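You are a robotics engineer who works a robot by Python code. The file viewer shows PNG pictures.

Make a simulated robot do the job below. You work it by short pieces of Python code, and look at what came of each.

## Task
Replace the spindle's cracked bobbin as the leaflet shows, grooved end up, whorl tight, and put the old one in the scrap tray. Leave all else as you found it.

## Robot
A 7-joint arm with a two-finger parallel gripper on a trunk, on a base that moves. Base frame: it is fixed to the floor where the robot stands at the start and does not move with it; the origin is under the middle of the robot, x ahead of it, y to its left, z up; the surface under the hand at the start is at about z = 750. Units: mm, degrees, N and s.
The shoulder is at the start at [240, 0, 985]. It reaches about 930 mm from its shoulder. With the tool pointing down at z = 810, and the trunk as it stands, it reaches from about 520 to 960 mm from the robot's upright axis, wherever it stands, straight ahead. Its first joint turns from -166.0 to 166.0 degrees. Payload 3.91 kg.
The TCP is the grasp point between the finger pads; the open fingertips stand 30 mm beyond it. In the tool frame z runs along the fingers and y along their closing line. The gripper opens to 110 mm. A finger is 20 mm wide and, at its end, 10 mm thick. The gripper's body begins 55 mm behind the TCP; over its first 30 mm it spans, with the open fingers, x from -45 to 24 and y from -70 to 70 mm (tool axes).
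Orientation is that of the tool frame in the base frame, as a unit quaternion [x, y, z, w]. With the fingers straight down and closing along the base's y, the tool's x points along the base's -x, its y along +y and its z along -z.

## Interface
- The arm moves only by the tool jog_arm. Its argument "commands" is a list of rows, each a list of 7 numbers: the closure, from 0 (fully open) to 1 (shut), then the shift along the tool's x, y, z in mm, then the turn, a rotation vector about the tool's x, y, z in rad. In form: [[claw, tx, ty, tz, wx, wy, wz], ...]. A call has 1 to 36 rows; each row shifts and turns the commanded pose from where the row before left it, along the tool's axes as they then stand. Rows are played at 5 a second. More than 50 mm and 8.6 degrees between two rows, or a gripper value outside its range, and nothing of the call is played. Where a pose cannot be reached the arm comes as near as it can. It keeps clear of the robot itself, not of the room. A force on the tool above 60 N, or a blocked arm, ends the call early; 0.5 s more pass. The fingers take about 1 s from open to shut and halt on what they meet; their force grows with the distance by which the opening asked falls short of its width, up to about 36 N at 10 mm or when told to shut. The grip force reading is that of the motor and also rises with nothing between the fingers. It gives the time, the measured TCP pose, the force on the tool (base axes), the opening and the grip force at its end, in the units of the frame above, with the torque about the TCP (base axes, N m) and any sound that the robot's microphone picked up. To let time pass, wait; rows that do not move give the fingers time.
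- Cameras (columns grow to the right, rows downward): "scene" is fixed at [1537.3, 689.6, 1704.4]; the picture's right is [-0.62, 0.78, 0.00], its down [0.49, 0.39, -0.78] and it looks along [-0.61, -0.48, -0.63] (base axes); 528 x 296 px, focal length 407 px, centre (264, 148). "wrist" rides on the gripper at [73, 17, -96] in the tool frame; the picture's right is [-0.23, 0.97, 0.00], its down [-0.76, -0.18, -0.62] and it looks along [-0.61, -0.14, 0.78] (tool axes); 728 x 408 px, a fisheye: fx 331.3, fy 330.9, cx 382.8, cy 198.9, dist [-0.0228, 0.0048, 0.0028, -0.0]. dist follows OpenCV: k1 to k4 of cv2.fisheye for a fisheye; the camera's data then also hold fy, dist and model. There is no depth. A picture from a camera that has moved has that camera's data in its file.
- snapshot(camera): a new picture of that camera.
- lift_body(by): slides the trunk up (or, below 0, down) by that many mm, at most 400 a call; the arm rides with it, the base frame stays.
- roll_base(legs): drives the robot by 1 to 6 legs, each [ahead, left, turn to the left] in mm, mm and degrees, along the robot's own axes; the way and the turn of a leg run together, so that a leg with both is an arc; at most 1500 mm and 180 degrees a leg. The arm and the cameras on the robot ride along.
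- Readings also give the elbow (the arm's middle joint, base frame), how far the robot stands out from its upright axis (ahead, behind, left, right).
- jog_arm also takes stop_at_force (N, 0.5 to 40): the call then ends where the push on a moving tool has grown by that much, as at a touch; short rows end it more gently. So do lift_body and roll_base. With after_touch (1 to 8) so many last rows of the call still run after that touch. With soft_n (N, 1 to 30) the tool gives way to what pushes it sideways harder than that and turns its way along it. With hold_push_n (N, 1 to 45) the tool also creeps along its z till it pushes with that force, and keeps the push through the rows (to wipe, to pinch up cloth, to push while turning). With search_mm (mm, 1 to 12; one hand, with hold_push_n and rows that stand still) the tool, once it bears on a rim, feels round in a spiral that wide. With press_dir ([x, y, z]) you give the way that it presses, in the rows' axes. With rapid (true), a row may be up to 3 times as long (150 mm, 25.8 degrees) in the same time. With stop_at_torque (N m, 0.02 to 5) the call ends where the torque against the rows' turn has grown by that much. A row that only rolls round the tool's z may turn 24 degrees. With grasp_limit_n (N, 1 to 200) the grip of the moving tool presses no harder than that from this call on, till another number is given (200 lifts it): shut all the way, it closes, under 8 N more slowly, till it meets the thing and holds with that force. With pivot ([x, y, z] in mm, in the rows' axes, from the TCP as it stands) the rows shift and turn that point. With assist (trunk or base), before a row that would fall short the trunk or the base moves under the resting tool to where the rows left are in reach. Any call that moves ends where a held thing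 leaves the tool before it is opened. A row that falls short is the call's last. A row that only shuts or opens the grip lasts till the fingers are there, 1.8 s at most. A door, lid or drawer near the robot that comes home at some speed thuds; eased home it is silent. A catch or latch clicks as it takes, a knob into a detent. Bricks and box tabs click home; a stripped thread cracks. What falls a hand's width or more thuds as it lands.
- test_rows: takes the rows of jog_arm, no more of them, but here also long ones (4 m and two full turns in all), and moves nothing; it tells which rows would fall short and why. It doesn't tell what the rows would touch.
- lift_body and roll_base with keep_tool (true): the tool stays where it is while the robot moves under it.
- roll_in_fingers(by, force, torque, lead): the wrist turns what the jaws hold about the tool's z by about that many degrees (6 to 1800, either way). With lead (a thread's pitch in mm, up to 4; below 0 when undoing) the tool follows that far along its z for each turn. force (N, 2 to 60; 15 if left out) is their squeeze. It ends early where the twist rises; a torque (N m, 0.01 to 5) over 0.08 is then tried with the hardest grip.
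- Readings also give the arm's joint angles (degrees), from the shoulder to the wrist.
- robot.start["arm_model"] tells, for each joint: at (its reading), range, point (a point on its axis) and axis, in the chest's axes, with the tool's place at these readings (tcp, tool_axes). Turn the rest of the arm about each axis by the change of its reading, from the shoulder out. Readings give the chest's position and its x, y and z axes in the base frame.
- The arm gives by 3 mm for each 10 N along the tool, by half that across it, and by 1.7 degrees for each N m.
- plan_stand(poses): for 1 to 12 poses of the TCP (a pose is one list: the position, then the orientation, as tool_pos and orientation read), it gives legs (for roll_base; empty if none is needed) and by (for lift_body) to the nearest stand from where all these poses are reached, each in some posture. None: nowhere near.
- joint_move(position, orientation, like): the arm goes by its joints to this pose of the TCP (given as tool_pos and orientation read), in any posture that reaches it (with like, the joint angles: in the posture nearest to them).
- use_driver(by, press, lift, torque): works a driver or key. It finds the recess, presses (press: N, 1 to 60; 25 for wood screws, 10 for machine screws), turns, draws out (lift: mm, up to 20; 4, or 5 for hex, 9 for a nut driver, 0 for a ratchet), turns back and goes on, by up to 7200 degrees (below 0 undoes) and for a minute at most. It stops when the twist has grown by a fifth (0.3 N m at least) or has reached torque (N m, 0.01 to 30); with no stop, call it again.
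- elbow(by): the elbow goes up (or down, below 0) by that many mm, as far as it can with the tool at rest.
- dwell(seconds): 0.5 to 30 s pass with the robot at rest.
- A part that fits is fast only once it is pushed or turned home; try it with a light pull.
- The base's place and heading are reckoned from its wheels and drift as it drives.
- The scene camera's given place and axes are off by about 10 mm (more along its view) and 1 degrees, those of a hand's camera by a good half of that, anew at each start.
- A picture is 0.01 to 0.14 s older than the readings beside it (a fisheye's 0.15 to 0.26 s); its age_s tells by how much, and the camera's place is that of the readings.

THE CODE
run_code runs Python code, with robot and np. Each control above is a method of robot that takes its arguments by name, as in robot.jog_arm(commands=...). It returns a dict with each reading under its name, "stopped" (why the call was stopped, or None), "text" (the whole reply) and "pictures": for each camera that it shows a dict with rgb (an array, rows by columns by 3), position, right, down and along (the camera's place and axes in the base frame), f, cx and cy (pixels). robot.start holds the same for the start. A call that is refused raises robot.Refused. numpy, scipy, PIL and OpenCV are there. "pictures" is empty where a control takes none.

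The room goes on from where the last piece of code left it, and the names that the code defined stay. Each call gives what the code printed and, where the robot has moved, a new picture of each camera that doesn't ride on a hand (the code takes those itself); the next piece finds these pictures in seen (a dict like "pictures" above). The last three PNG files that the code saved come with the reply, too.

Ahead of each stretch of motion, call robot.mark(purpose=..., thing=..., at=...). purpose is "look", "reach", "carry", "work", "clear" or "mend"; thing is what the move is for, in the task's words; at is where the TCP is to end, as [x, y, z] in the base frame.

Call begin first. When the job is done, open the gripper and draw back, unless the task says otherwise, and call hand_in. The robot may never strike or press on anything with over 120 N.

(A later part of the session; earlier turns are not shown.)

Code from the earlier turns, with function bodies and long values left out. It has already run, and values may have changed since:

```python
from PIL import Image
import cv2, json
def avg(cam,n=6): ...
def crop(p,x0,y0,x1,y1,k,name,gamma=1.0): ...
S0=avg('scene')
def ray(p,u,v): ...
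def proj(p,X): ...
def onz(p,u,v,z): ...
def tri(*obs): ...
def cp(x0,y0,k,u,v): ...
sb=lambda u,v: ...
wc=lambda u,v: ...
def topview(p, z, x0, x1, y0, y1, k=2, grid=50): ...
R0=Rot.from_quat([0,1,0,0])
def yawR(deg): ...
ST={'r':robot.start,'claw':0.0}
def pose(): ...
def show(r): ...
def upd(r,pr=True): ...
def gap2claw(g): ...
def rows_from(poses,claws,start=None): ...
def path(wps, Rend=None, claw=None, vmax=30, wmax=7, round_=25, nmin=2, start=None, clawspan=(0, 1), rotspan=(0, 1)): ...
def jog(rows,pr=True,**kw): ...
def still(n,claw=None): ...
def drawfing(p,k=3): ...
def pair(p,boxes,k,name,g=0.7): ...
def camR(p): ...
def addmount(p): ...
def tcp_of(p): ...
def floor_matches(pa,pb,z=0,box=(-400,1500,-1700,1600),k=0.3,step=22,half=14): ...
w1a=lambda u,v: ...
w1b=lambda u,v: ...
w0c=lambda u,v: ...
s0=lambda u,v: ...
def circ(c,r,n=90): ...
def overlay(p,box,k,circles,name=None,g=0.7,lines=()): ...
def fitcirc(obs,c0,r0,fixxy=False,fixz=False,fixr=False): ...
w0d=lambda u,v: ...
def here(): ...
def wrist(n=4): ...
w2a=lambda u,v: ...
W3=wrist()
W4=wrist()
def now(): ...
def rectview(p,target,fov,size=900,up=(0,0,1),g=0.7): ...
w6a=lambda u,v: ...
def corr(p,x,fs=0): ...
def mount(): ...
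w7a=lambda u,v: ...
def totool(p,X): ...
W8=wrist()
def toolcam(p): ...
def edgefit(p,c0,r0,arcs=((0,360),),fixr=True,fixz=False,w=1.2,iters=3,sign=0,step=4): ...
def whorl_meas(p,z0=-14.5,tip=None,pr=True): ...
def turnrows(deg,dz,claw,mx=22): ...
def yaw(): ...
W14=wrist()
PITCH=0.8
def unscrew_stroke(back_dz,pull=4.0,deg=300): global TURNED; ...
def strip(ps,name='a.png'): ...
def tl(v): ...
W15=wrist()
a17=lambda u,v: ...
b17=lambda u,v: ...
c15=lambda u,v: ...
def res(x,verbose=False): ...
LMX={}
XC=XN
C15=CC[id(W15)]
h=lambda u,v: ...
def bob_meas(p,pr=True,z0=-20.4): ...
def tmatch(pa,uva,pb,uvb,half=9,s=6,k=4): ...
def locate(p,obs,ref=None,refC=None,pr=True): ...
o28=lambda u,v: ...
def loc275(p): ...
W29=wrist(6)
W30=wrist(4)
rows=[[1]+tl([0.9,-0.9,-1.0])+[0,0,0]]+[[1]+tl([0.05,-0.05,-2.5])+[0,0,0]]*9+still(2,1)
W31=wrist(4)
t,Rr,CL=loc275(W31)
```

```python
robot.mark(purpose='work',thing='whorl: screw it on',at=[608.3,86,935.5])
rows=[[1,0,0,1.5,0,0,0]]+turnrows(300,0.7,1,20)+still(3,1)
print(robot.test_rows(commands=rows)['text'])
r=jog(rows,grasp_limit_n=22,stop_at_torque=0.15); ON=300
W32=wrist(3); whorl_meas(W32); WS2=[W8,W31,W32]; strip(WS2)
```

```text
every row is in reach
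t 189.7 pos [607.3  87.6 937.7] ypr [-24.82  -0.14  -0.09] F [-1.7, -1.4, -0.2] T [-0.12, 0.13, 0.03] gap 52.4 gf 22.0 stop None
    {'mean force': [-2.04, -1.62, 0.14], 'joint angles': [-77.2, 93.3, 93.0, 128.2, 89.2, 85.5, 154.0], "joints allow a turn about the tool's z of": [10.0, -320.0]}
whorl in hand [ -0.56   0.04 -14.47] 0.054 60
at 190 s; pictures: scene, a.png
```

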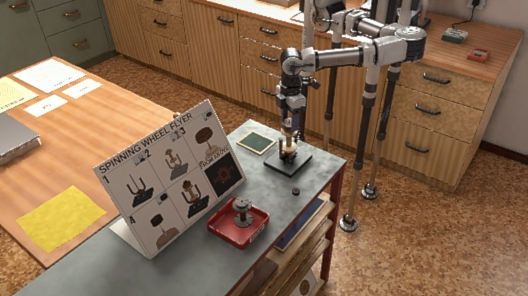

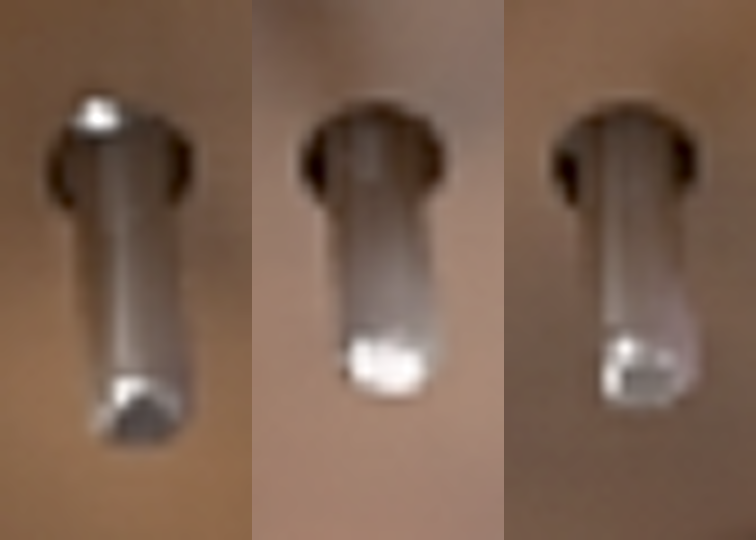

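```python
def screw_stroke(shift=(0,0,0),deg=300,tq=0.15):
    global ON
    co=gap2claw(62); y0=yaw()
    back=float(np.clip(ST['r']['joint angles'][6]+146,0,305))
    rows=[[co]+tl(shift)+[0,0,0]]+turnrows(-back,0,co,23.5)+[[1,0,0,0,0,0,0]]
    jog(rows,pr=False,grasp_limit_n=22); j0=ST['r']['joint angles'][6]
    r=jog(turnrows(deg,PITCH*deg/360,1,20)+still(3,1),pr=False,stop_at_torque=tq)
    ON+=r['joint angles'][6]-j0
    p=wrist(2); c=whorl_meas(p,pr=False)
    print('t',r['clock'],'on',ON,'pos',r['tool_pos'],'F',r.get('mean force',r['contact_force']),'T',r['torque'],'gap',r['finger_gap'],'j7',r['joint angles'][6],'whorl',c,r['stopped'],[l for l in r['text'].split('\n') if 'sound' in l or 'heard' in l])
    return r,p
r,p=screw_stroke((-0.3,-0.25,0)); WS2.append(p)
if not r['stopped']:
    r,p=screw_stroke(); WS2.append(p)
strip(WS2)
```

```text
t 198.4 on 600.1 pos [608.2, 86.1, 935.9] F [0.34, 0.0, -0.38] T [0.04, -0.03, -0.04] gap 52.4 j7 154.0 whorl [ -0.54   0.08 -14.6 ] None []
t 207.3 on 900.8000000000001 pos [608.7, 87.7, 936.2] F [4.15, -4.69, -0.13] T [-0.2, -0.12, -0.01] gap 52.4 j7 154.4 whorl [ -0.91   0.03 -15.06] None []
at 207 s; pictures: scene, a.png
```

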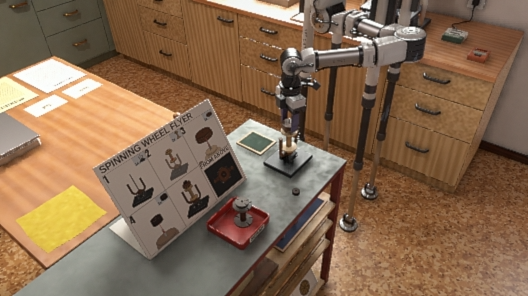

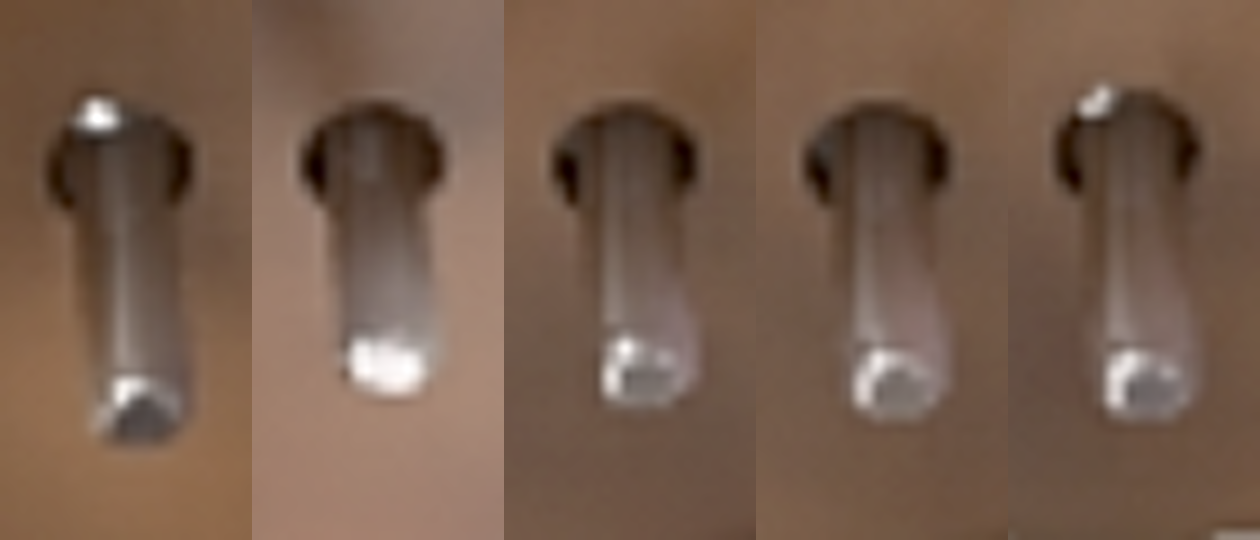

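```python
r,p=screw_stroke((0.4,-0.5,-0.4),tq=0.12); WS2.append(p); print(r['text'])
strip([WS2[0]]+WS2[-3:])
```

```text
t 215.1 on 1072.0 pos [609.9, 87.9, 936.4] F [-0.8, 1.5, 0.1] T [-0.03, 0.01, -0.17] gap 52.4 j7 24.9 whorl [ -2.98   0.24 -12.96] stopped in row 11: the torque grew by the amount asked; the commanded pose is now the measured one []
clock: 215.1
tool_pos: [609.9, 87.9, 936.4]
orientation: [0.791, -0.612, 0.001, 0.001]
contact_force: [-0.8, 1.5, 0.1]
torque: [-0.03, 0.01, -0.17]
finger_gap: 52.4
finger_force: 19.9
joint angles: [-77.1, 96.5, 93.5, 128.0, 86.9, 83.2, 24.9]
elbow: [354.2, 340.9, 1183.0]
joints allow a turn about the tool's z of: [140.0, -200.0]
trunk travel left (down, up): [-658.0, 24.0]
robot x, y, heading: [-3.7, -1.7, 0.2]
stands out: [669.0, 340.0, 412.0, 340.0]
chest position: [140.1, -0.8, 1142.4]
chest axes: [[1.0, 0.0001, 0.0001], [-0.0001, 1.0, -0.0001], [-0.0001, 0.0001, 1.0]]
stopped in row 11: the torque grew by the amount asked; the commanded pose is now the measured one
at 215 s; pictures: scene, a.png
```

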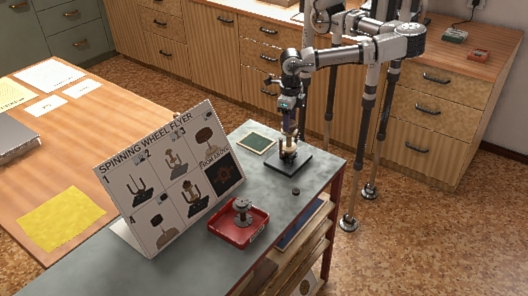

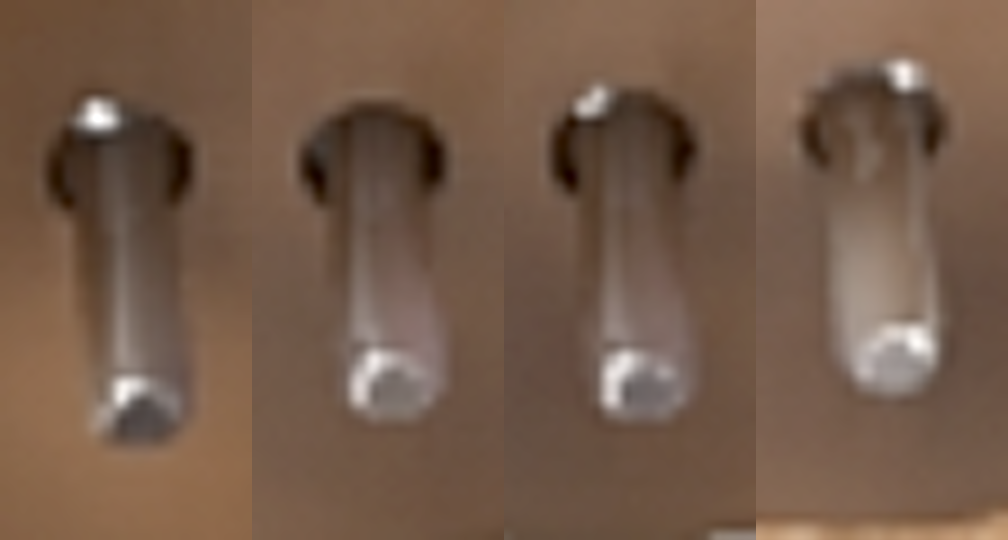

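```python
robot.mark(purpose='work',thing='whorl: tighten it',at=[609.5,87,936])
r=jog([[1,0,0,0,0,0,np.radians(0.5)]]*2+still(2,1),grasp_limit_n=200,pivot=[2.3,0,0])
j0=r['joint angles'][6]
r=jog([[1,0,0,0,0,0,np.radians(1.0)]]*24+still(2,1),stop_at_torque=0.3,pivot=[2.3,0,0]); print(r['text'], r['joint angles'][6]-j0)
W33=wrist(3); whorl_meas(W33); strip([W8,WS2[-1],W33])
```

```text
t 215.9 pos [609.9  87.9 936.4] ypr [104.13   0.25  -0.05] F [0.0, -0.1, -0.1] T [0.01, -0.04, 0.25] gap 52.2 gf 34.7 stop None
    {'mean force': [0.13, -0.12, 0.29], 'joint angles': [-77.2, 96.5, 93.5, 128.0, 86.9, 83.2, 25.3], "joints allow a turn about the tool's z of": [140.0, -200.0]}
t 219.0 pos [610.   87.8 936.3] ypr [93.08  0.16  0.  ] F [-0.8, 0.0, -0.8] T [0.03, 0.02, -0.01] gap 52.3 gf 34.7 stop stopped in row 14: the torque grew by the amount asked; the commanded pose is now the measured one
    {'joint angles': [-77.1, 96.4, 93.4, 128.0, 86.9, 83.3, 36.5], "joints allow a turn about the tool's z of": [130.0, -210.0], 'stopped in row 14': 'the torque grew by the amount asked; the commanded pose is now the measured one'}
clock: 219.0
tool_pos: [610.0, 87.8, 936.3]
orientation: [0.726, -0.688, 0.001, 0.001]
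contact_force: [-0.8, 0.0, -0.8]
torque: [0.03, 0.02, -0.01]
finger_gap: 52.3
finger_force: 34.7
joint angles: [-77.1, 96.4, 93.4, 128.0, 86.9, 83.3, 36.5]
elbow: [354.4, 342.0, 1178.9]
joints allow a turn about the tool's z of: [130.0, -210.0]
trunk travel left (down, up): [-658.0, 24.0]
robot x, y, heading: [-3.7, -1.8, 0.2]
stands out: [666.0, 340.0, 412.0, 340.0]
chest position: [140.1, -0.9, 1142.4]
chest axes: [[1.0, -0.0001, 0.0], [0.0001, 1.0, 0.0], [0.0, 0.0, 1.0]]
stopped in row 14: the torque grew by the amount asked; the commanded pose is now the measured one 11.2
whorl in hand [ -3.08   0.2  -12.38] 0.133 39
at 219 s; pictures: scene, a.png
```

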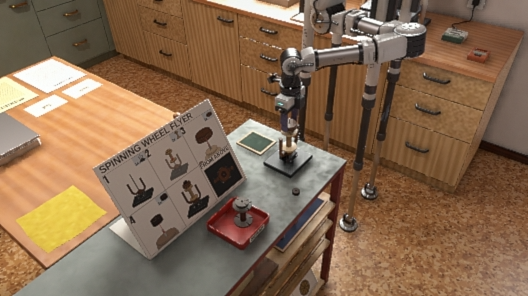

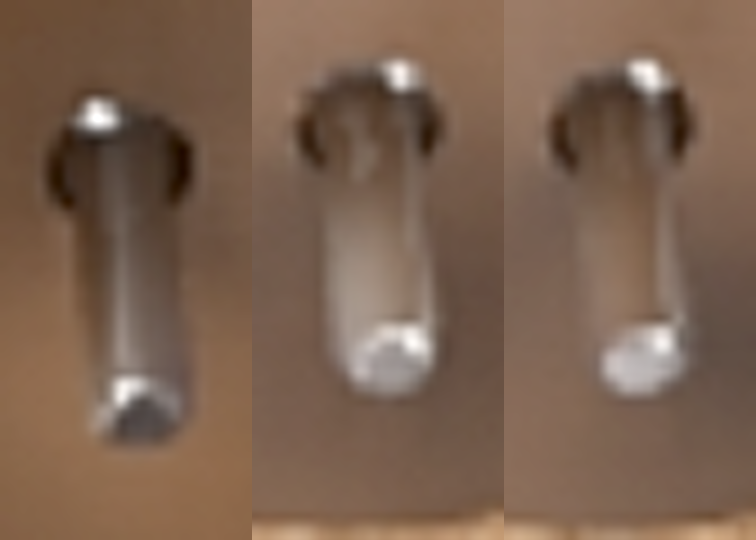

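```python
robot.mark(purpose='work',thing='whorl: check it with a light pull',at=[609.8,87.5,937])
r=jog([[1,0,0,-1.5,0,0,0]]*3+still(3,1))
W34=wrist(3); whorl_meas(W34); strip([W8,W33,W34],'b.png')
S2=avg('scene',4)
Image.fromarray(np.hstack([cv2.resize(s['rgb'][115:184,255:320],None,fx=10,fy=10,interpolation=cv2.INTER_CUBIC) for s in (S0,S2)])).save('a.png')
C34=corr(W34,XC)
overlay(C34,(240,0,560,240),4,[(LMX['arm2'],6.5),(LMX['armtop'],6.5),([608.5,85.75,919],24.8),(LMX['tip'],2)],'c.png');
```

```text
t 220.3 pos [610.   87.8 936.3] ypr [93.08  0.16  0.17] F [-1.2, 0.0, -11.3] T [-0.03, -0.01, -0.04] gap 52.3 gf 35.1 stop None
    {'mean force': [-0.57, -0.54, -11.58], 'joint angles': [-77.2, 96.5, 93.3, 128.1, 86.9, 83.3, 36.4], "joints allow a turn about the tool's z of": [130.0, -210.0]}
whorl in hand [ -2.87   0.18 -12.89] 0.081 37
at 220 s; pictures: scene, b.png, a.png, c.png
```

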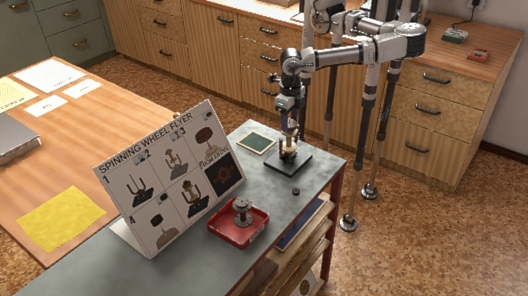

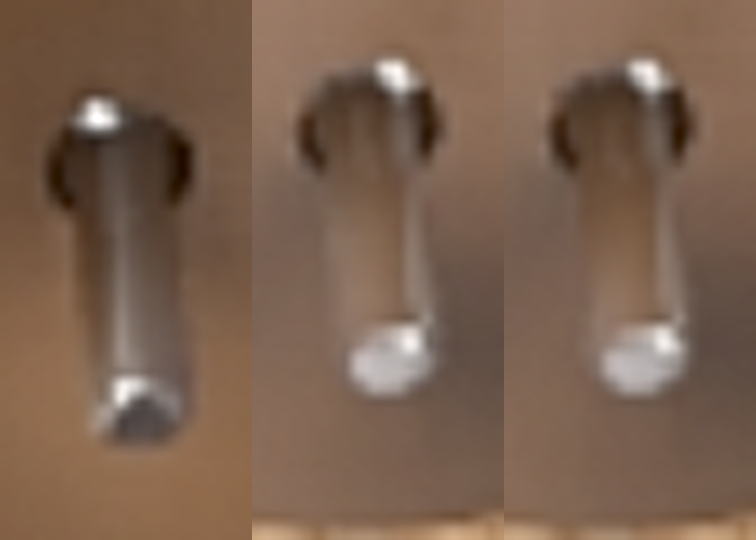

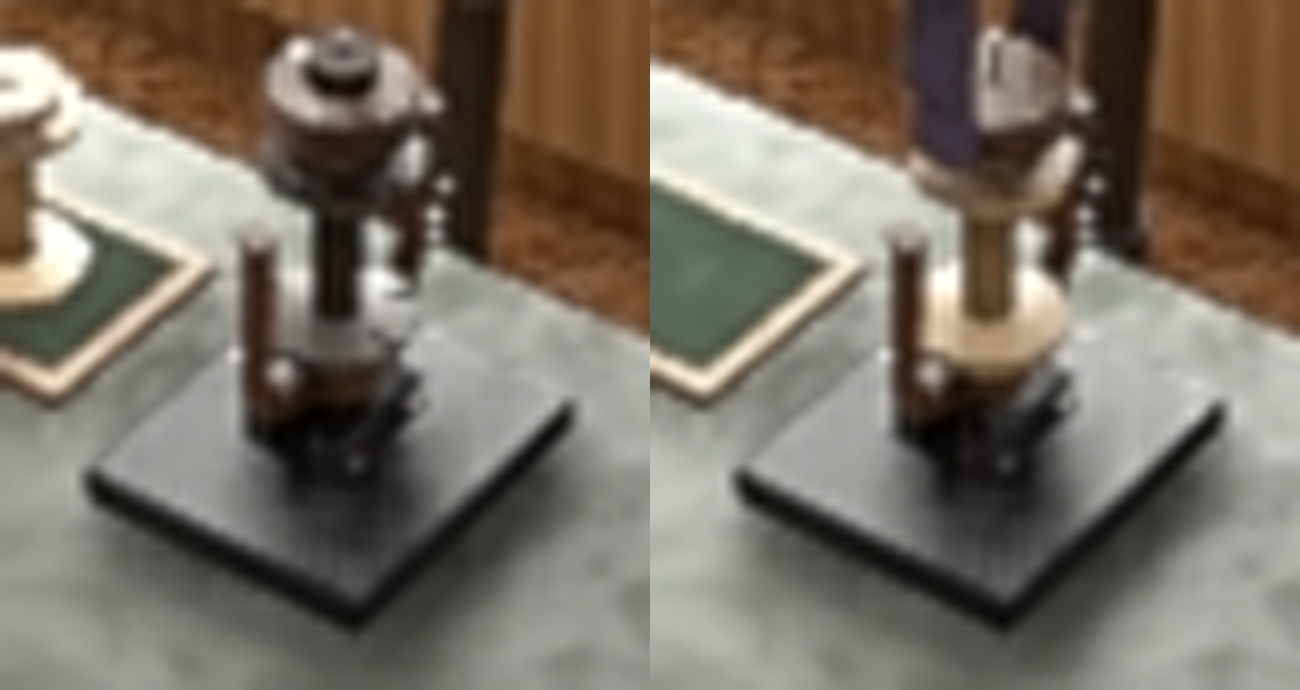

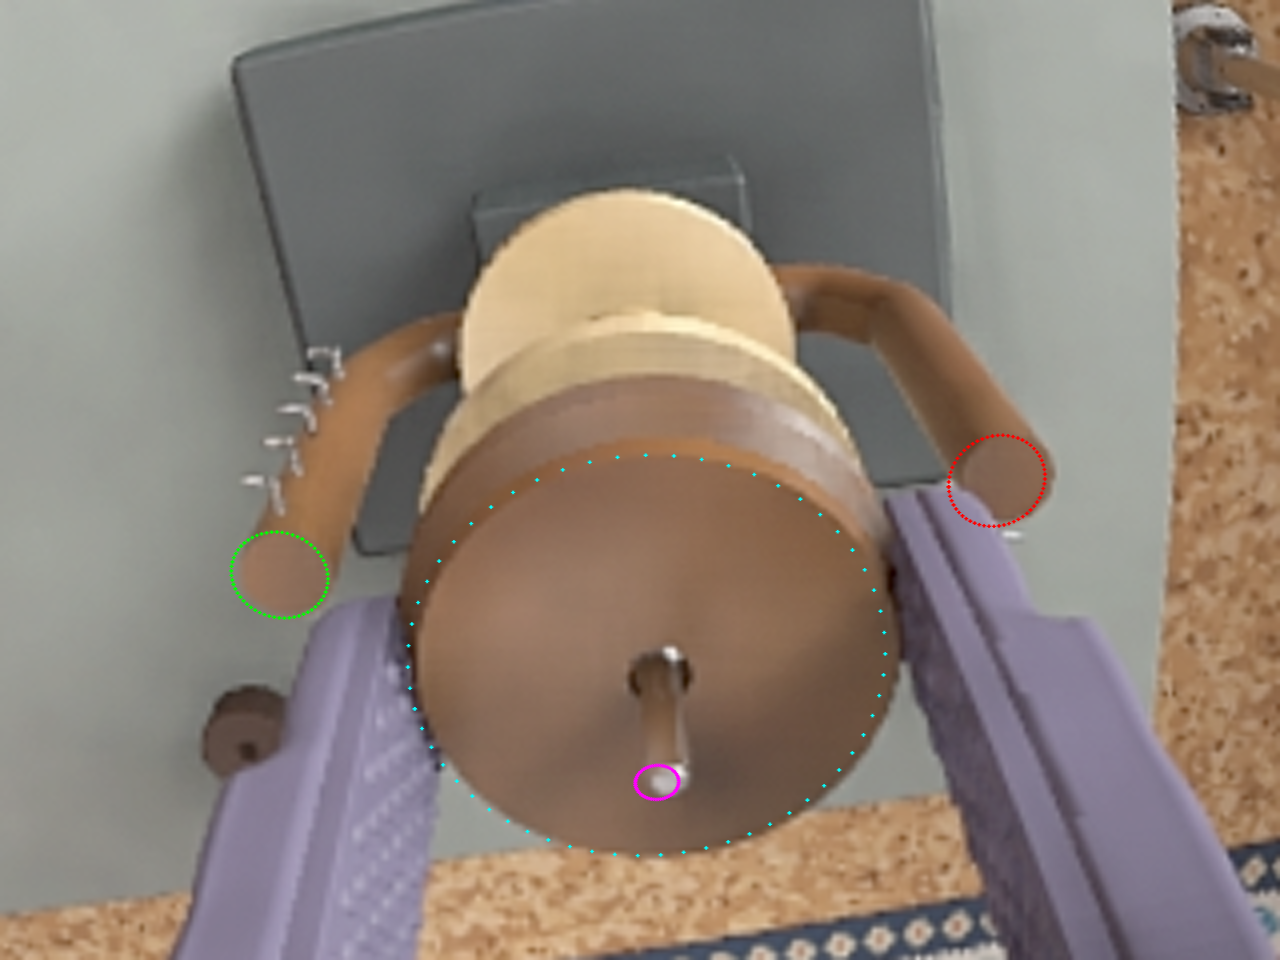

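```python
robot.mark(purpose='clear',thing='whorl',at=[612,90,990])
c=gap2claw(64); ST['claw']=c
st=now()
rows=[[1,0,0,3.5,0,0,0],[c,0,0,0,0,0,0]]+path([[609.5,87.5,1000],[724,195.5,965],[724,195.5,798]],R0,gap2claw(42),vmax=36,wmax=8,round_=35,start=(st[0]+[0,0,1],st[1]),rotspan=(0.1,0.75),clawspan=(0.4,0.41))+still(2,gap2claw(42))
print(robot.test_rows(commands=rows)['text'],len(rows))
robot.mark(purpose='reach',thing='end cap',at=[724,195.5,798])
jog(rows)
W35=wrist(); print(now()[0]); T=toolcam(W35)
z=761.3-now()[0][2]
def cap_meas(p,z,w=2.0,pr=True):
    T=toolcam(p); f=edgefit(T,[0,0,z],12.85,arcs=((-70,70),(130,230)),w=w,iters=5,fixz=True,step=3); 
    if pr: print('cap',f)
    return f[0]
c0=cap_meas(W35,z,3); cap_meas(W3,931-951.3); cap_meas(W4,931-951.3)
overlay(T,(340,70,470,200),9,[(c0,12.85),(c0-[0,0,12],12.85),(c0,2.7)],'a.png',0.55);
```

```text
every row is in reach 28
t 226.4 pos [724.3 194.6 798.4] ypr [ 0.   -0.11 -0.23] F [-0.4, 0.4, -0.4] T [-0.03, 0.01, 0.02] gap 42.5 gf 0.0 stop None
    {'mean force': [-0.11, 0.54, 0.21], 'joint angles': [-69.7, 81.7, 102.9, 94.4, 99.3, 77.8, 153.4], "joints allow a turn about the tool's z of": [20.0, -340.0]}
[725.   194.51 798.33]
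cap (array([ -0.84,   1.26, -37.03]), 12.85, 0.103, 77)
cap (array([ -0.7 ,   0.02, -20.3 ]), 12.85, 0.102, 80)
cap (array([ -0.84,  -0.04, -20.3 ]), 12.85, 0.099, 81)
at 226 s; pictures: scene, a.png
```

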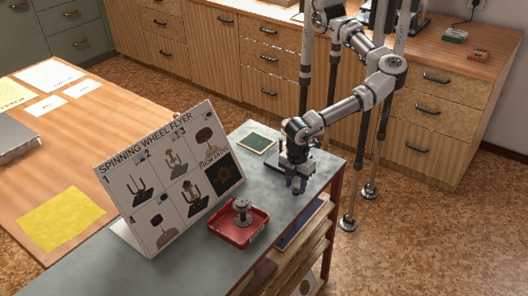

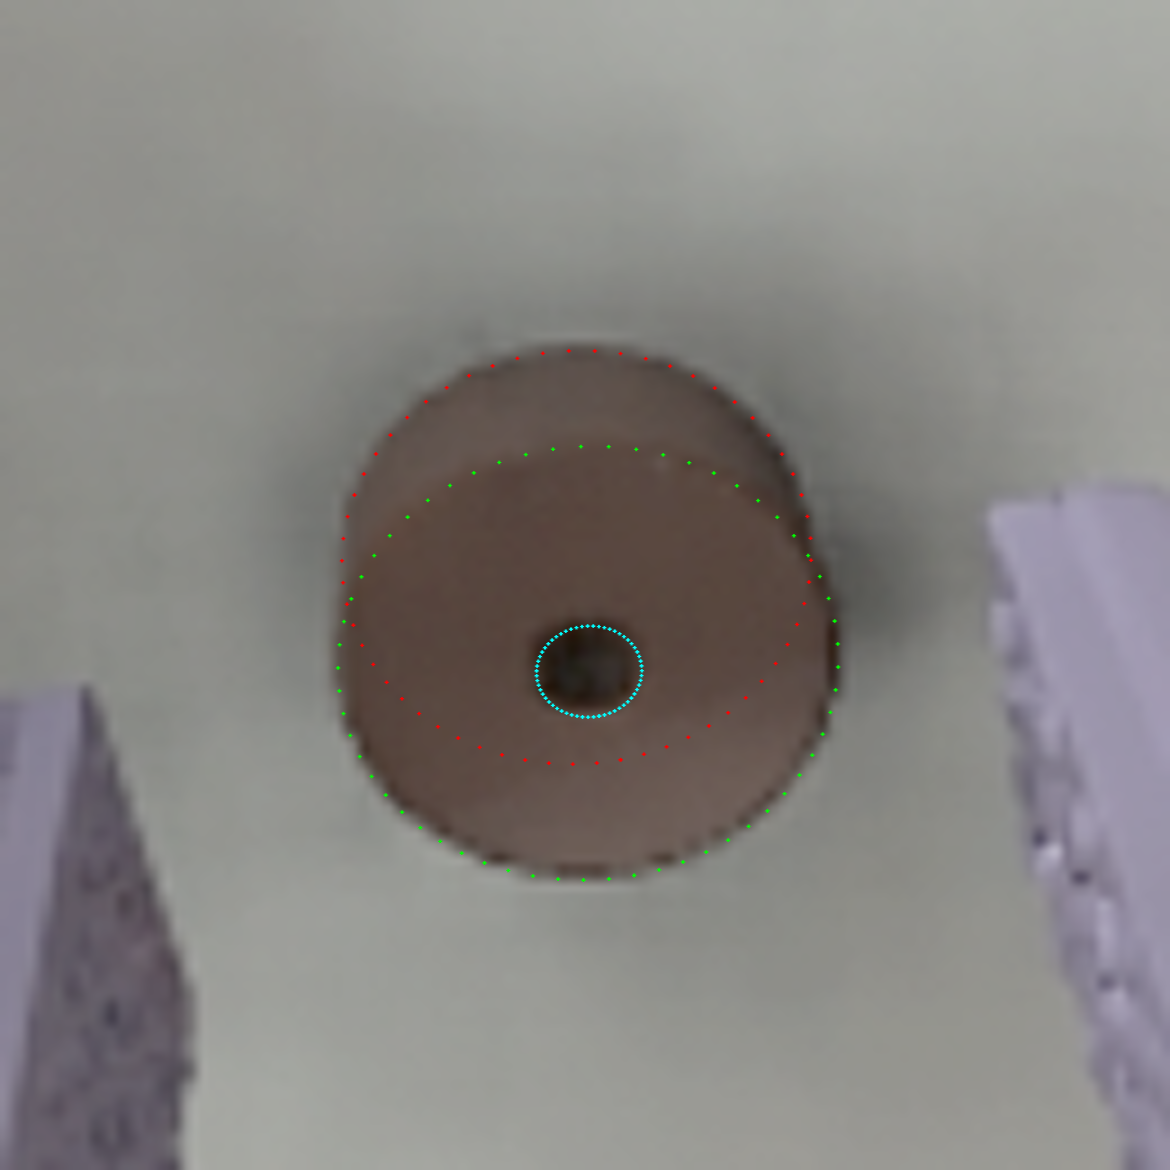

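```python
robot.mark(purpose='reach',thing='end cap',at=[724.5,195.7,782])
c=ST['claw']
rows=[[c,0.2,0.5,5,0,0,0],[c,0.2,0.5,6,0,0,0],[c,0,0.25,3.7,0,0,0],[c,0,0,1.6,0,0,0],[1,0,0,0,0,0,0]]+still(1,1)
r=jog(rows,grasp_limit_n=25)
W36=wrist(); cc=cap_meas(W36,761.3-now()[0][2]); print(now()[0])
if 23<r['finger_gap']<27:
    robot.mark(purpose='carry',thing='end cap, onto the spindle',at=[609.2,85.8,976])
    st=now()
    rows=path([[722,193,965],[609.2,85.8,1005],[609.2,85.8,977]],R0,vmax=34,round_=60,start=st)+still(2,1)
    print(robot.test_rows(commands=rows)['text'],len(rows))
    jog(rows)
    W37=wrist(6); print(now()[0]); cc2=cap_meas(W37,cc[2]); C37=corr(W37,XC)
    f=edgefit(C37,[608.5,85.75,919],24.8,arcs=((80,280),),w=3,iters=5,fixz=True); print('whorl',f)
    overlay(C37,(320,0,490,210),6,[(LMX['armtop'],6.5),(f[0],24.8),(LMX['tip'],2)],'a.png')
```

```text
t 228.5 pos [724.  196.9 784. ] ypr [ 0.    0.   -0.23] F [-1.3, 0.2, 0.5] T [-0.01, 0.0, 0.0] gap 25.1 gf 24.4 stop None
    {'mean force': [0.17, 0.21, 0.03], 'joint angles': [-69.6, 80.7, 104.1, 93.4, 100.3, 76.6, 153.9], "joints allow a turn about the tool's z of": [20.0, -350.0]}
cap (array([  0.85,  -0.14, -22.08]), 12.85, 0.108, 76)
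[724.31 196.73 783.38]
every row is in reach 16
t 231.8 pos [609.1  83.4 974.2] ypr [ 0.23 -0.    0.34] F [0.1, -0.6, 0.0] T [0.01, -0.03, 0.0] gap 24.9 gf 24.3 stop None
    {'mean force': [-0.63, -0.2, -0.09], 'joint angles': [-76.8, 95.3, 87.0, 127.9, 84.1, 89.4, 128.7], "joints allow a turn about the tool's z of": [40.0, -300.0]}
[609.23  83.02 973.88]
cap (array([  0.75,  -0.14, -22.08]), 12.85, 0.155, 81)
whorl (array([608.71,  85.68, 919.  ]), 24.8, 0.051, 47)
at 232 s; pictures: scene, a.png
```

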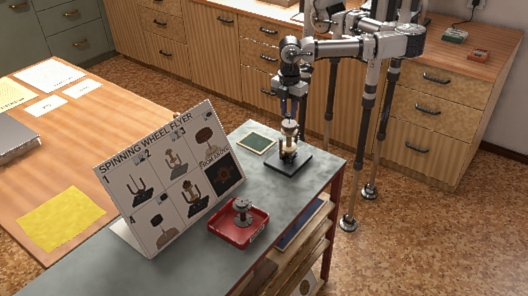

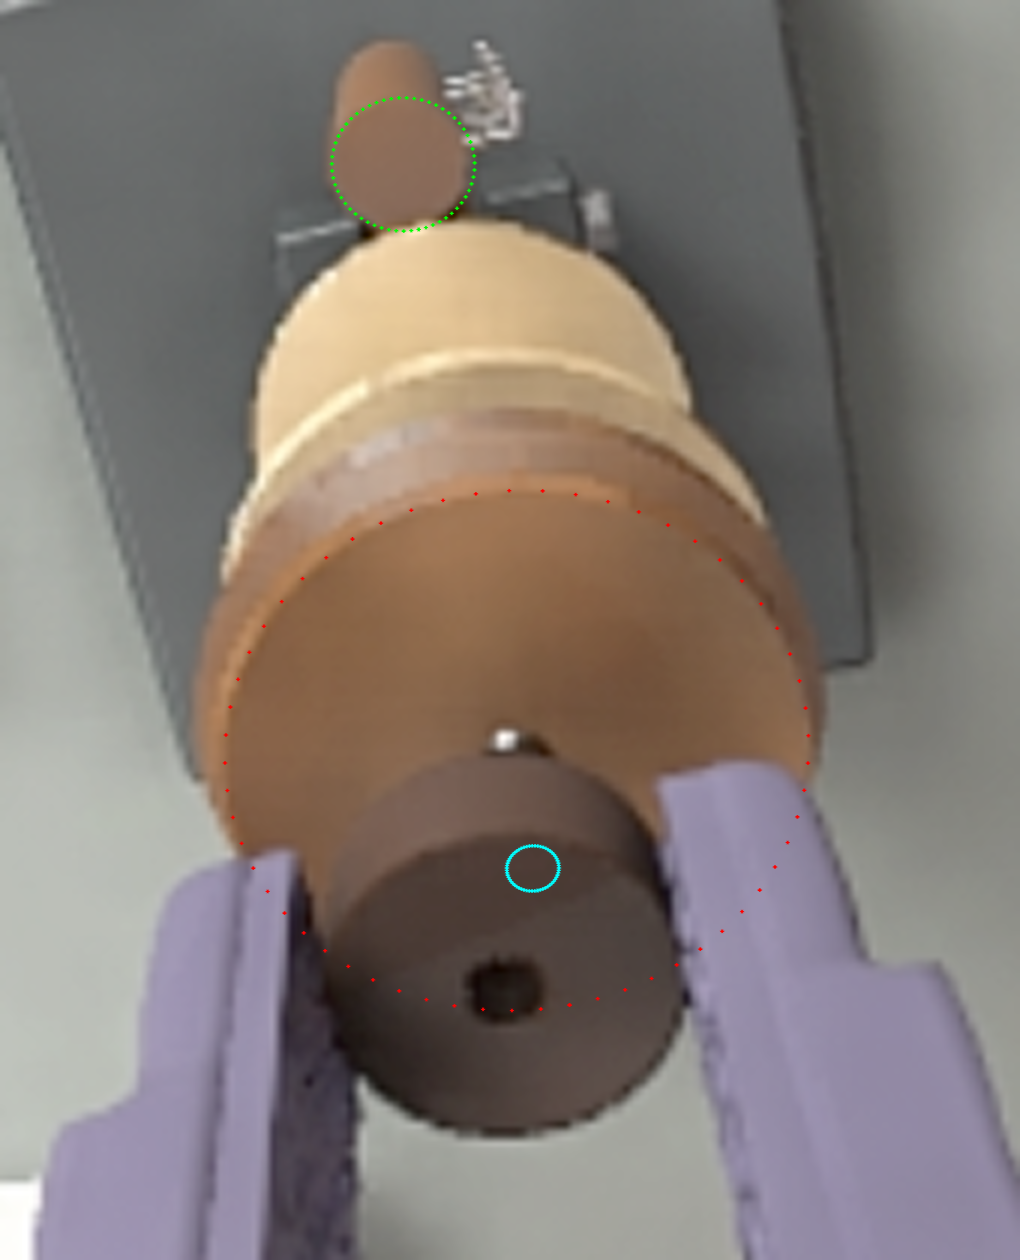

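```python
def cap_off(p,zc=-21.2):
    C=corr(p,XC); t,Rr=tcp_of(p); cc=cap_meas(p,zc,pr=False); B=t+Rr.apply(R0.inv().apply(cc-[0,0,12]))
    f=edgefit(C,[608.5,85.75,919],24.8,arcs=((80,280),),w=3,iters=5,fixz=True)[0]
    print('cap bottom',B,'axis',f,'offset',(f-B)[:2]); return (f-B)[:2]
o=cap_off(W37)
r=jog([[1]+tl([o[0]/2,o[1]/2,0])+[0,0,0]]*2+still(2,1))
W38=wrist(6); o=cap_off(W38)
```

```text
cap bottom [609.4   82.74 940.36] axis [608.71  85.68 919.  ] offset [-0.69  2.94]
t 232.7 pos [609.4  86.3 974.6] ypr [ 0.11 -0.    0.34] F [-0.3, -0.5, -0.4] T [-0.01, 0.02, 0.01] gap 24.9 gf 24.5 stop None
    {'mean force': [0.14, 0.07, -0.3], 'joint angles': [-77.2, 95.3, 87.0, 127.7, 84.2, 89.5, 129.3], "joints allow a turn about the tool's z of": [40.0, -290.0]}
cap bottom [610.01  86.86 942.09] axis [609.53  86.42 919.  ] offset [-0.49 -0.44]
at 233 s; pictures: scene
```

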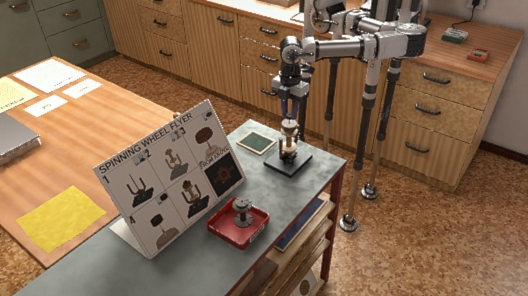

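```python
robot.mark(purpose='carry',thing='end cap, down onto the whorl',at=[608.7,85.7,952.5])
rows=[[1]+tl([-0.1,-0.7,-1.5])+[0,0,0]]+[[1,0,0,2.0,0,0,0]]*3+[[1,0,0,2.7,0,0,0]]*7+still(2,1)
r=jog(rows,stop_at_force=5)
W39=wrist(4); print(now()[0])
Image.fromarray(np.hstack([crop(p,330,50,480,210,5,'a.png',0.7) for p in (W3,W39)])).save('a.png')
```

```text
t 234.1 pos [607.8  87.4 970.5] ypr [ 0.11 -0.    0.34] F [-0.2, 0.4, -0.4] T [0.02, -0.02, 0.01] gap 24.9 gf 24.4 stop stopped in row 4: the force on the tool changed by as much as was asked; the commanded pose now lies on the row's line, as far along as the tool got
    {'joint angles': [-77.4, 95.0, 87.5, 127.9, 84.7, 89.2, 129.4], "joints allow a turn about the tool's z of": [40.0, -300.0], 'stopped in row 4': "the force on the tool changed by as much as was asked; the commanded pose now lies on the row's line, as far along as the tool got"}
[608.4   87.09 970.1 ]
at 234 s; pictures: scene, a.png
```

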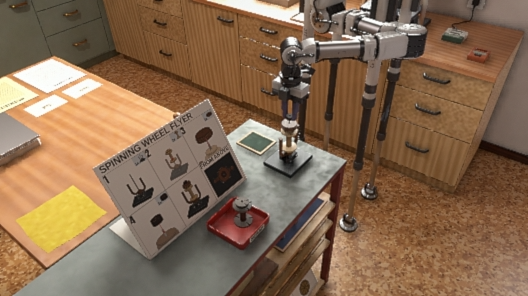

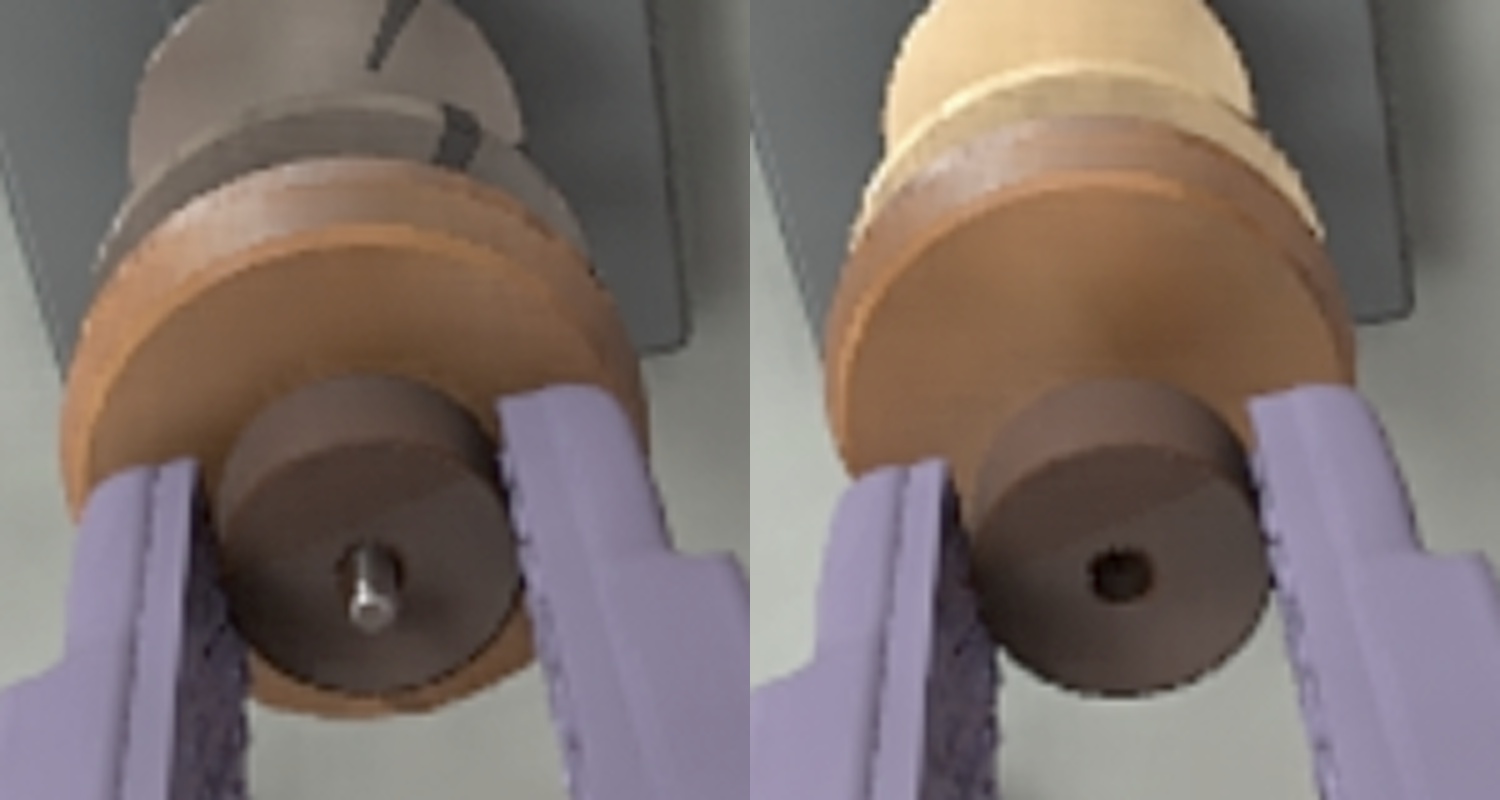

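```python
def rel(p,zc,zw):
    T=toolcam(p); cc=cap_meas(p,zc,pr=False)
    f=edgefit(T,[0,0,zw],24.8,arcs=((80,280),),w=3,iters=5,fixz=True)[0]
    g=edgefit(T,f,24.8,arcs=((80,280),),w=1,iters=3)[0]
    print('cap',cc,'whorl',f,'free-z',g,'offset',(f-cc)[:2])
rel(W39,-21.2,-21.2-12-18); rel(W3,-20.3,-20.3-12); rel(W4,-20.3,-20.3-12-26.2); rel(W38,-21.2,-55.6)
```

```text
cap [  0.11  -0.08 -21.2 ] whorl [  0.22  -1.47 -51.2 ] free-z [ -0.16  -1.43 -49.94] offset [ 0.11 -1.38]
cap [ -0.7    0.02 -20.3 ] whorl [ -1.13  -0.38 -32.3 ] free-z [ -1.65  -0.32 -30.79] offset [-0.43 -0.4 ]
cap [ -0.84  -0.04 -20.3 ] whorl [ -0.59   0.62 -58.5 ] free-z [ -1.82   0.93 -54.45] offset [0.25 0.66]
cap [  0.12  -0.09 -21.2 ] whorl [ -0.53  -0.65 -55.6 ] free-z [ -0.99  -0.63 -54.02] offset [-0.65 -0.56]
at 234 s; pictures: none, as the robot has not moved
```

```python
robot.mark(purpose='carry',thing='end cap, down onto the whorl',at=[608.6,85.7,952.5])
r=jog([[1]+tl([0.1,-1.5,0.3])+[0,0,0]]+still(2,1))
W40=wrist(4); rel(W40,-21.2,-51.3)
```

```text
t 234.7 pos [608.2  86.  970.5] ypr [ 0.11 -0.    0.34] F [0.2, 0.9, 0.5] T [0.01, 0.0, 0.01] gap 24.9 gf 24.3 stop None
    {'mean force': [-0.18, -0.05, -0.12], 'joint angles': [-77.2, 95.0, 87.5, 128.0, 84.7, 89.1, 129.1], "joints allow a turn about the tool's z of": [40.0, -300.0]}
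cap [  0.13  -0.09 -21.2 ] whorl [  0.48  -0.   -51.3 ] free-z [ -0.06   0.07 -49.59] offset [0.35 0.08]
at 235 s; pictures: scene
```

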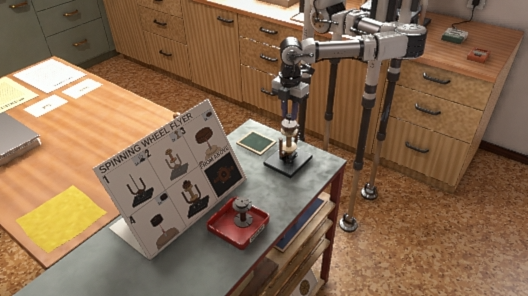

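```python
rows=[[1]+tl([0.2,0,-1.5])+[0,0,0]]+[[1,0,0,2.0,0,0,0]]*2+[[1,0,0,2.7,0,0,0]]*6+still(2,1)
r=jog(rows,stop_at_force=5)
W41=wrist(4); print(now()[0])
Image.fromarray(np.hstack([crop(p,330,50,480,210,5,'a.png',0.7) for p in (W3,W41)])).save('a.png')
```

```text
t 237.0 pos [608.8  85.8 955.3] ypr [0.23 0.11 0.34] F [-2.2, 2.8, 1.0] T [0.06, 0.05, 0.0] gap 24.9 gf 24.4 stop stopped in row 9: the force on the tool changed by as much as was asked; the commanded pose now lies on the row's line, as far along as the tool got
    {'joint angles': [-76.8, 94.2, 89.7, 128.0, 86.7, 88.1, 128.8], "joints allow a turn about the tool's z of": [40.0, -300.0], 'stopped in row 9': "the force on the tool changed by as much as was asked; the commanded pose now lies on the row's line, as far along as the tool got"}
[609.31  85.88 954.99]
at 237 s; pictures: scene, a.png
```

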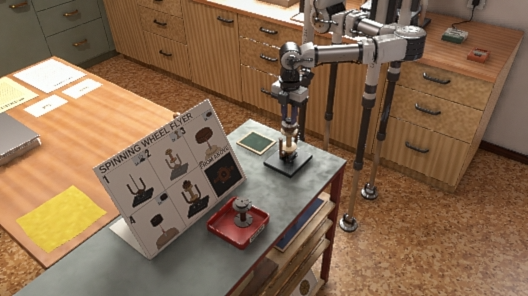

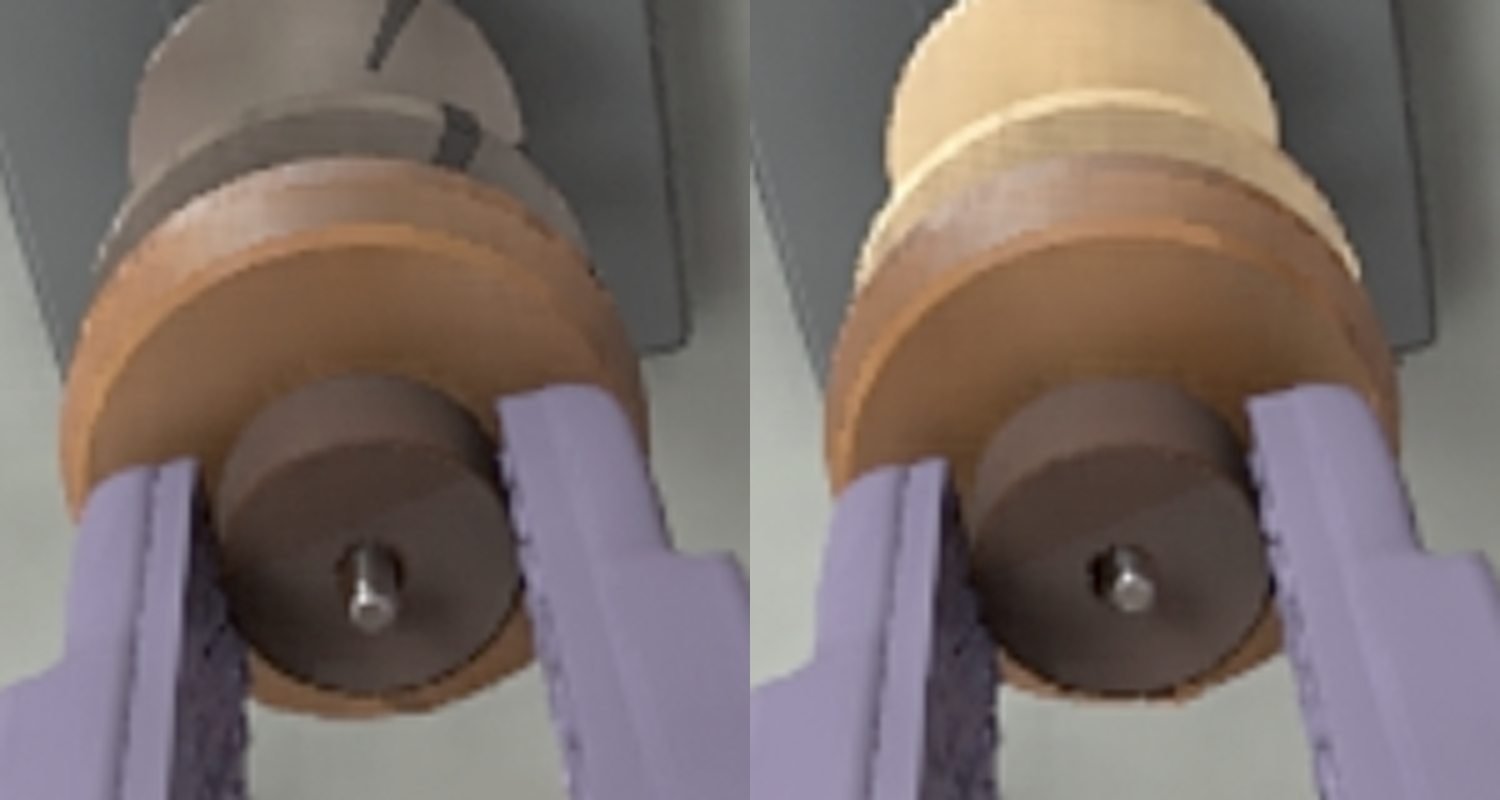

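```python
robot.mark(purpose='work',thing='end cap: press it home',at=[608.7,86.3,952.5])
rows=[[1]+tl([-0.5,0.7,-0.8])+[0,0,0]]+[[1,0,0,1.0,0,0,0]]*6+still(2,1)
r=jog(rows,stop_at_force=7)
W42=wrist(4); print(now()[0])
Image.fromarray(np.hstack([crop(p,330,50,480,210,5,'a.png',0.7) for p in (W3,W42)])).save('a.png')
```

```text
t 239.2 pos [609.1  85.3 953.2] ypr [ 0.11 -0.    0.34] F [0.1, 0.0, 0.0] T [0.02, 0.01, -0.01] gap 24.9 gf 24.1 stop stopped in row 9: the force on the tool changed by as much as was asked; the commanded pose now lies on the row's line, as far along as the tool got
    {'mean force': [1.0, 1.03, 6.72], 'joint angles': [-77.1, 94.0, 90.0, 128.1, 87.1, 87.8, 129.0], "joints allow a turn about the tool's z of": [40.0, -300.0], 'stopped in row 9': "the force on the tool changed by as much as was asked; the commanded pose now lies on the row's line, as far along as the tool got"}
[608.59  85.41 952.68]
at 239 s; pictures: scene, a.png
```

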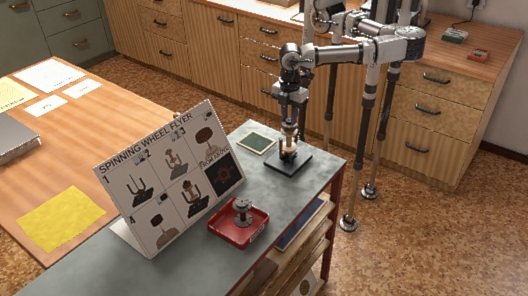

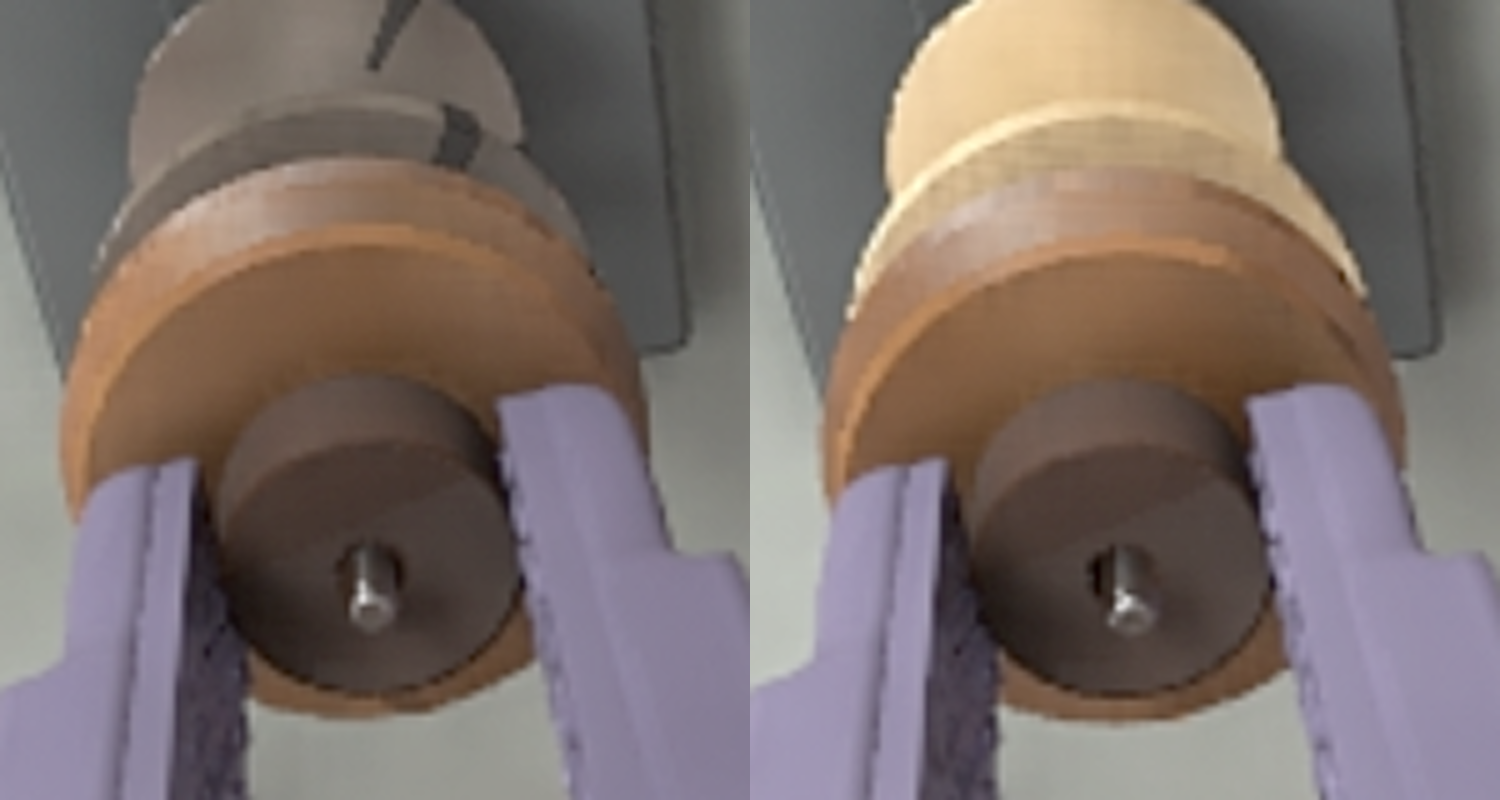

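```python
robot.mark(purpose='clear',thing='end cap and spindle',at=[560,60,1085])
c=gap2claw(46); ST['claw']=c; st=now()
rows=[[c,0,0,0,0,0,0]]+path([[st[0][0],st[0][1],1030],[560,60,1085]],R0,0.0,vmax=32,round_=40,start=st,clawspan=(0.2,0.6))+still(2,0.0)
print(robot.test_rows(commands=rows)['text'])
r=jog(rows); print(r['text'])
W43=wrist(4); S3=avg('scene',4)
Image.fromarray(W43['rgb']).resize((1456,816),Image.LANCZOS).save('w.png')
Image.fromarray(np.hstack([cv2.resize(s['rgb'][90:265,190:350],None,fx=5,fy=5,interpolation=cv2.INTER_CUBIC) for s in (S0,S3)])).save('a.png')
overlay(corr(W43,XC),(340,20,520,180),6,[([608.5,85.75,919],24.8),([608.5,85.75,931],12.85),(LMX['tip'],2),(LMX['armtop'],6.5)],'b.png');
```

```text
every row is in reach
t 241.7 pos [ 559.3   62.  1083. ] ypr [-0.   -0.11  0.11] F [-0.7, 0.9, -0.7] T [-0.01, 0.02, -0.01] gap 109.8 gf 0.0 stop None
    {'mean force': [-0.43, -0.17, -0.01], 'joint angles': [-80.2, 102.7, 69.4, 132.5, 66.7, 96.1, 124.2], "joints allow a turn about the tool's z of": [50.0, -60.0]}
clock: 241.7
tool_pos: [559.3, 62.0, 1083.0]
orientation: [0.0, 1.0, 0.001, 0.001]
contact_force: [-0.7, 0.9, -0.7]
mean force: [-0.43, -0.17, -0.01]
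torque: [-0.01, 0.02, -0.01]
finger_gap: 109.8
finger_force: 0.0
joint angles: [-80.2, 102.7, 69.4, 132.5, 66.7, 96.1, 124.2]
elbow: [330.3, 339.3, 1236.6]
joints allow a turn about the tool's z of: [50.0, -60.0]
trunk travel left (down, up): [-661.0, 21.0]
robot x, y, heading: [-3.7, -1.8, 0.2]
stands out: [609.0, 340.0, 409.0, 340.0]
chest position: [140.1, -0.0, 1147.3]
chest axes: [[1.0, 0.0, 0.0], [0.0, 1.0, 0.0], [0.0, 0.0, 1.0]]
at 242 s; pictures: scene, w.png, a.png, b.png
```

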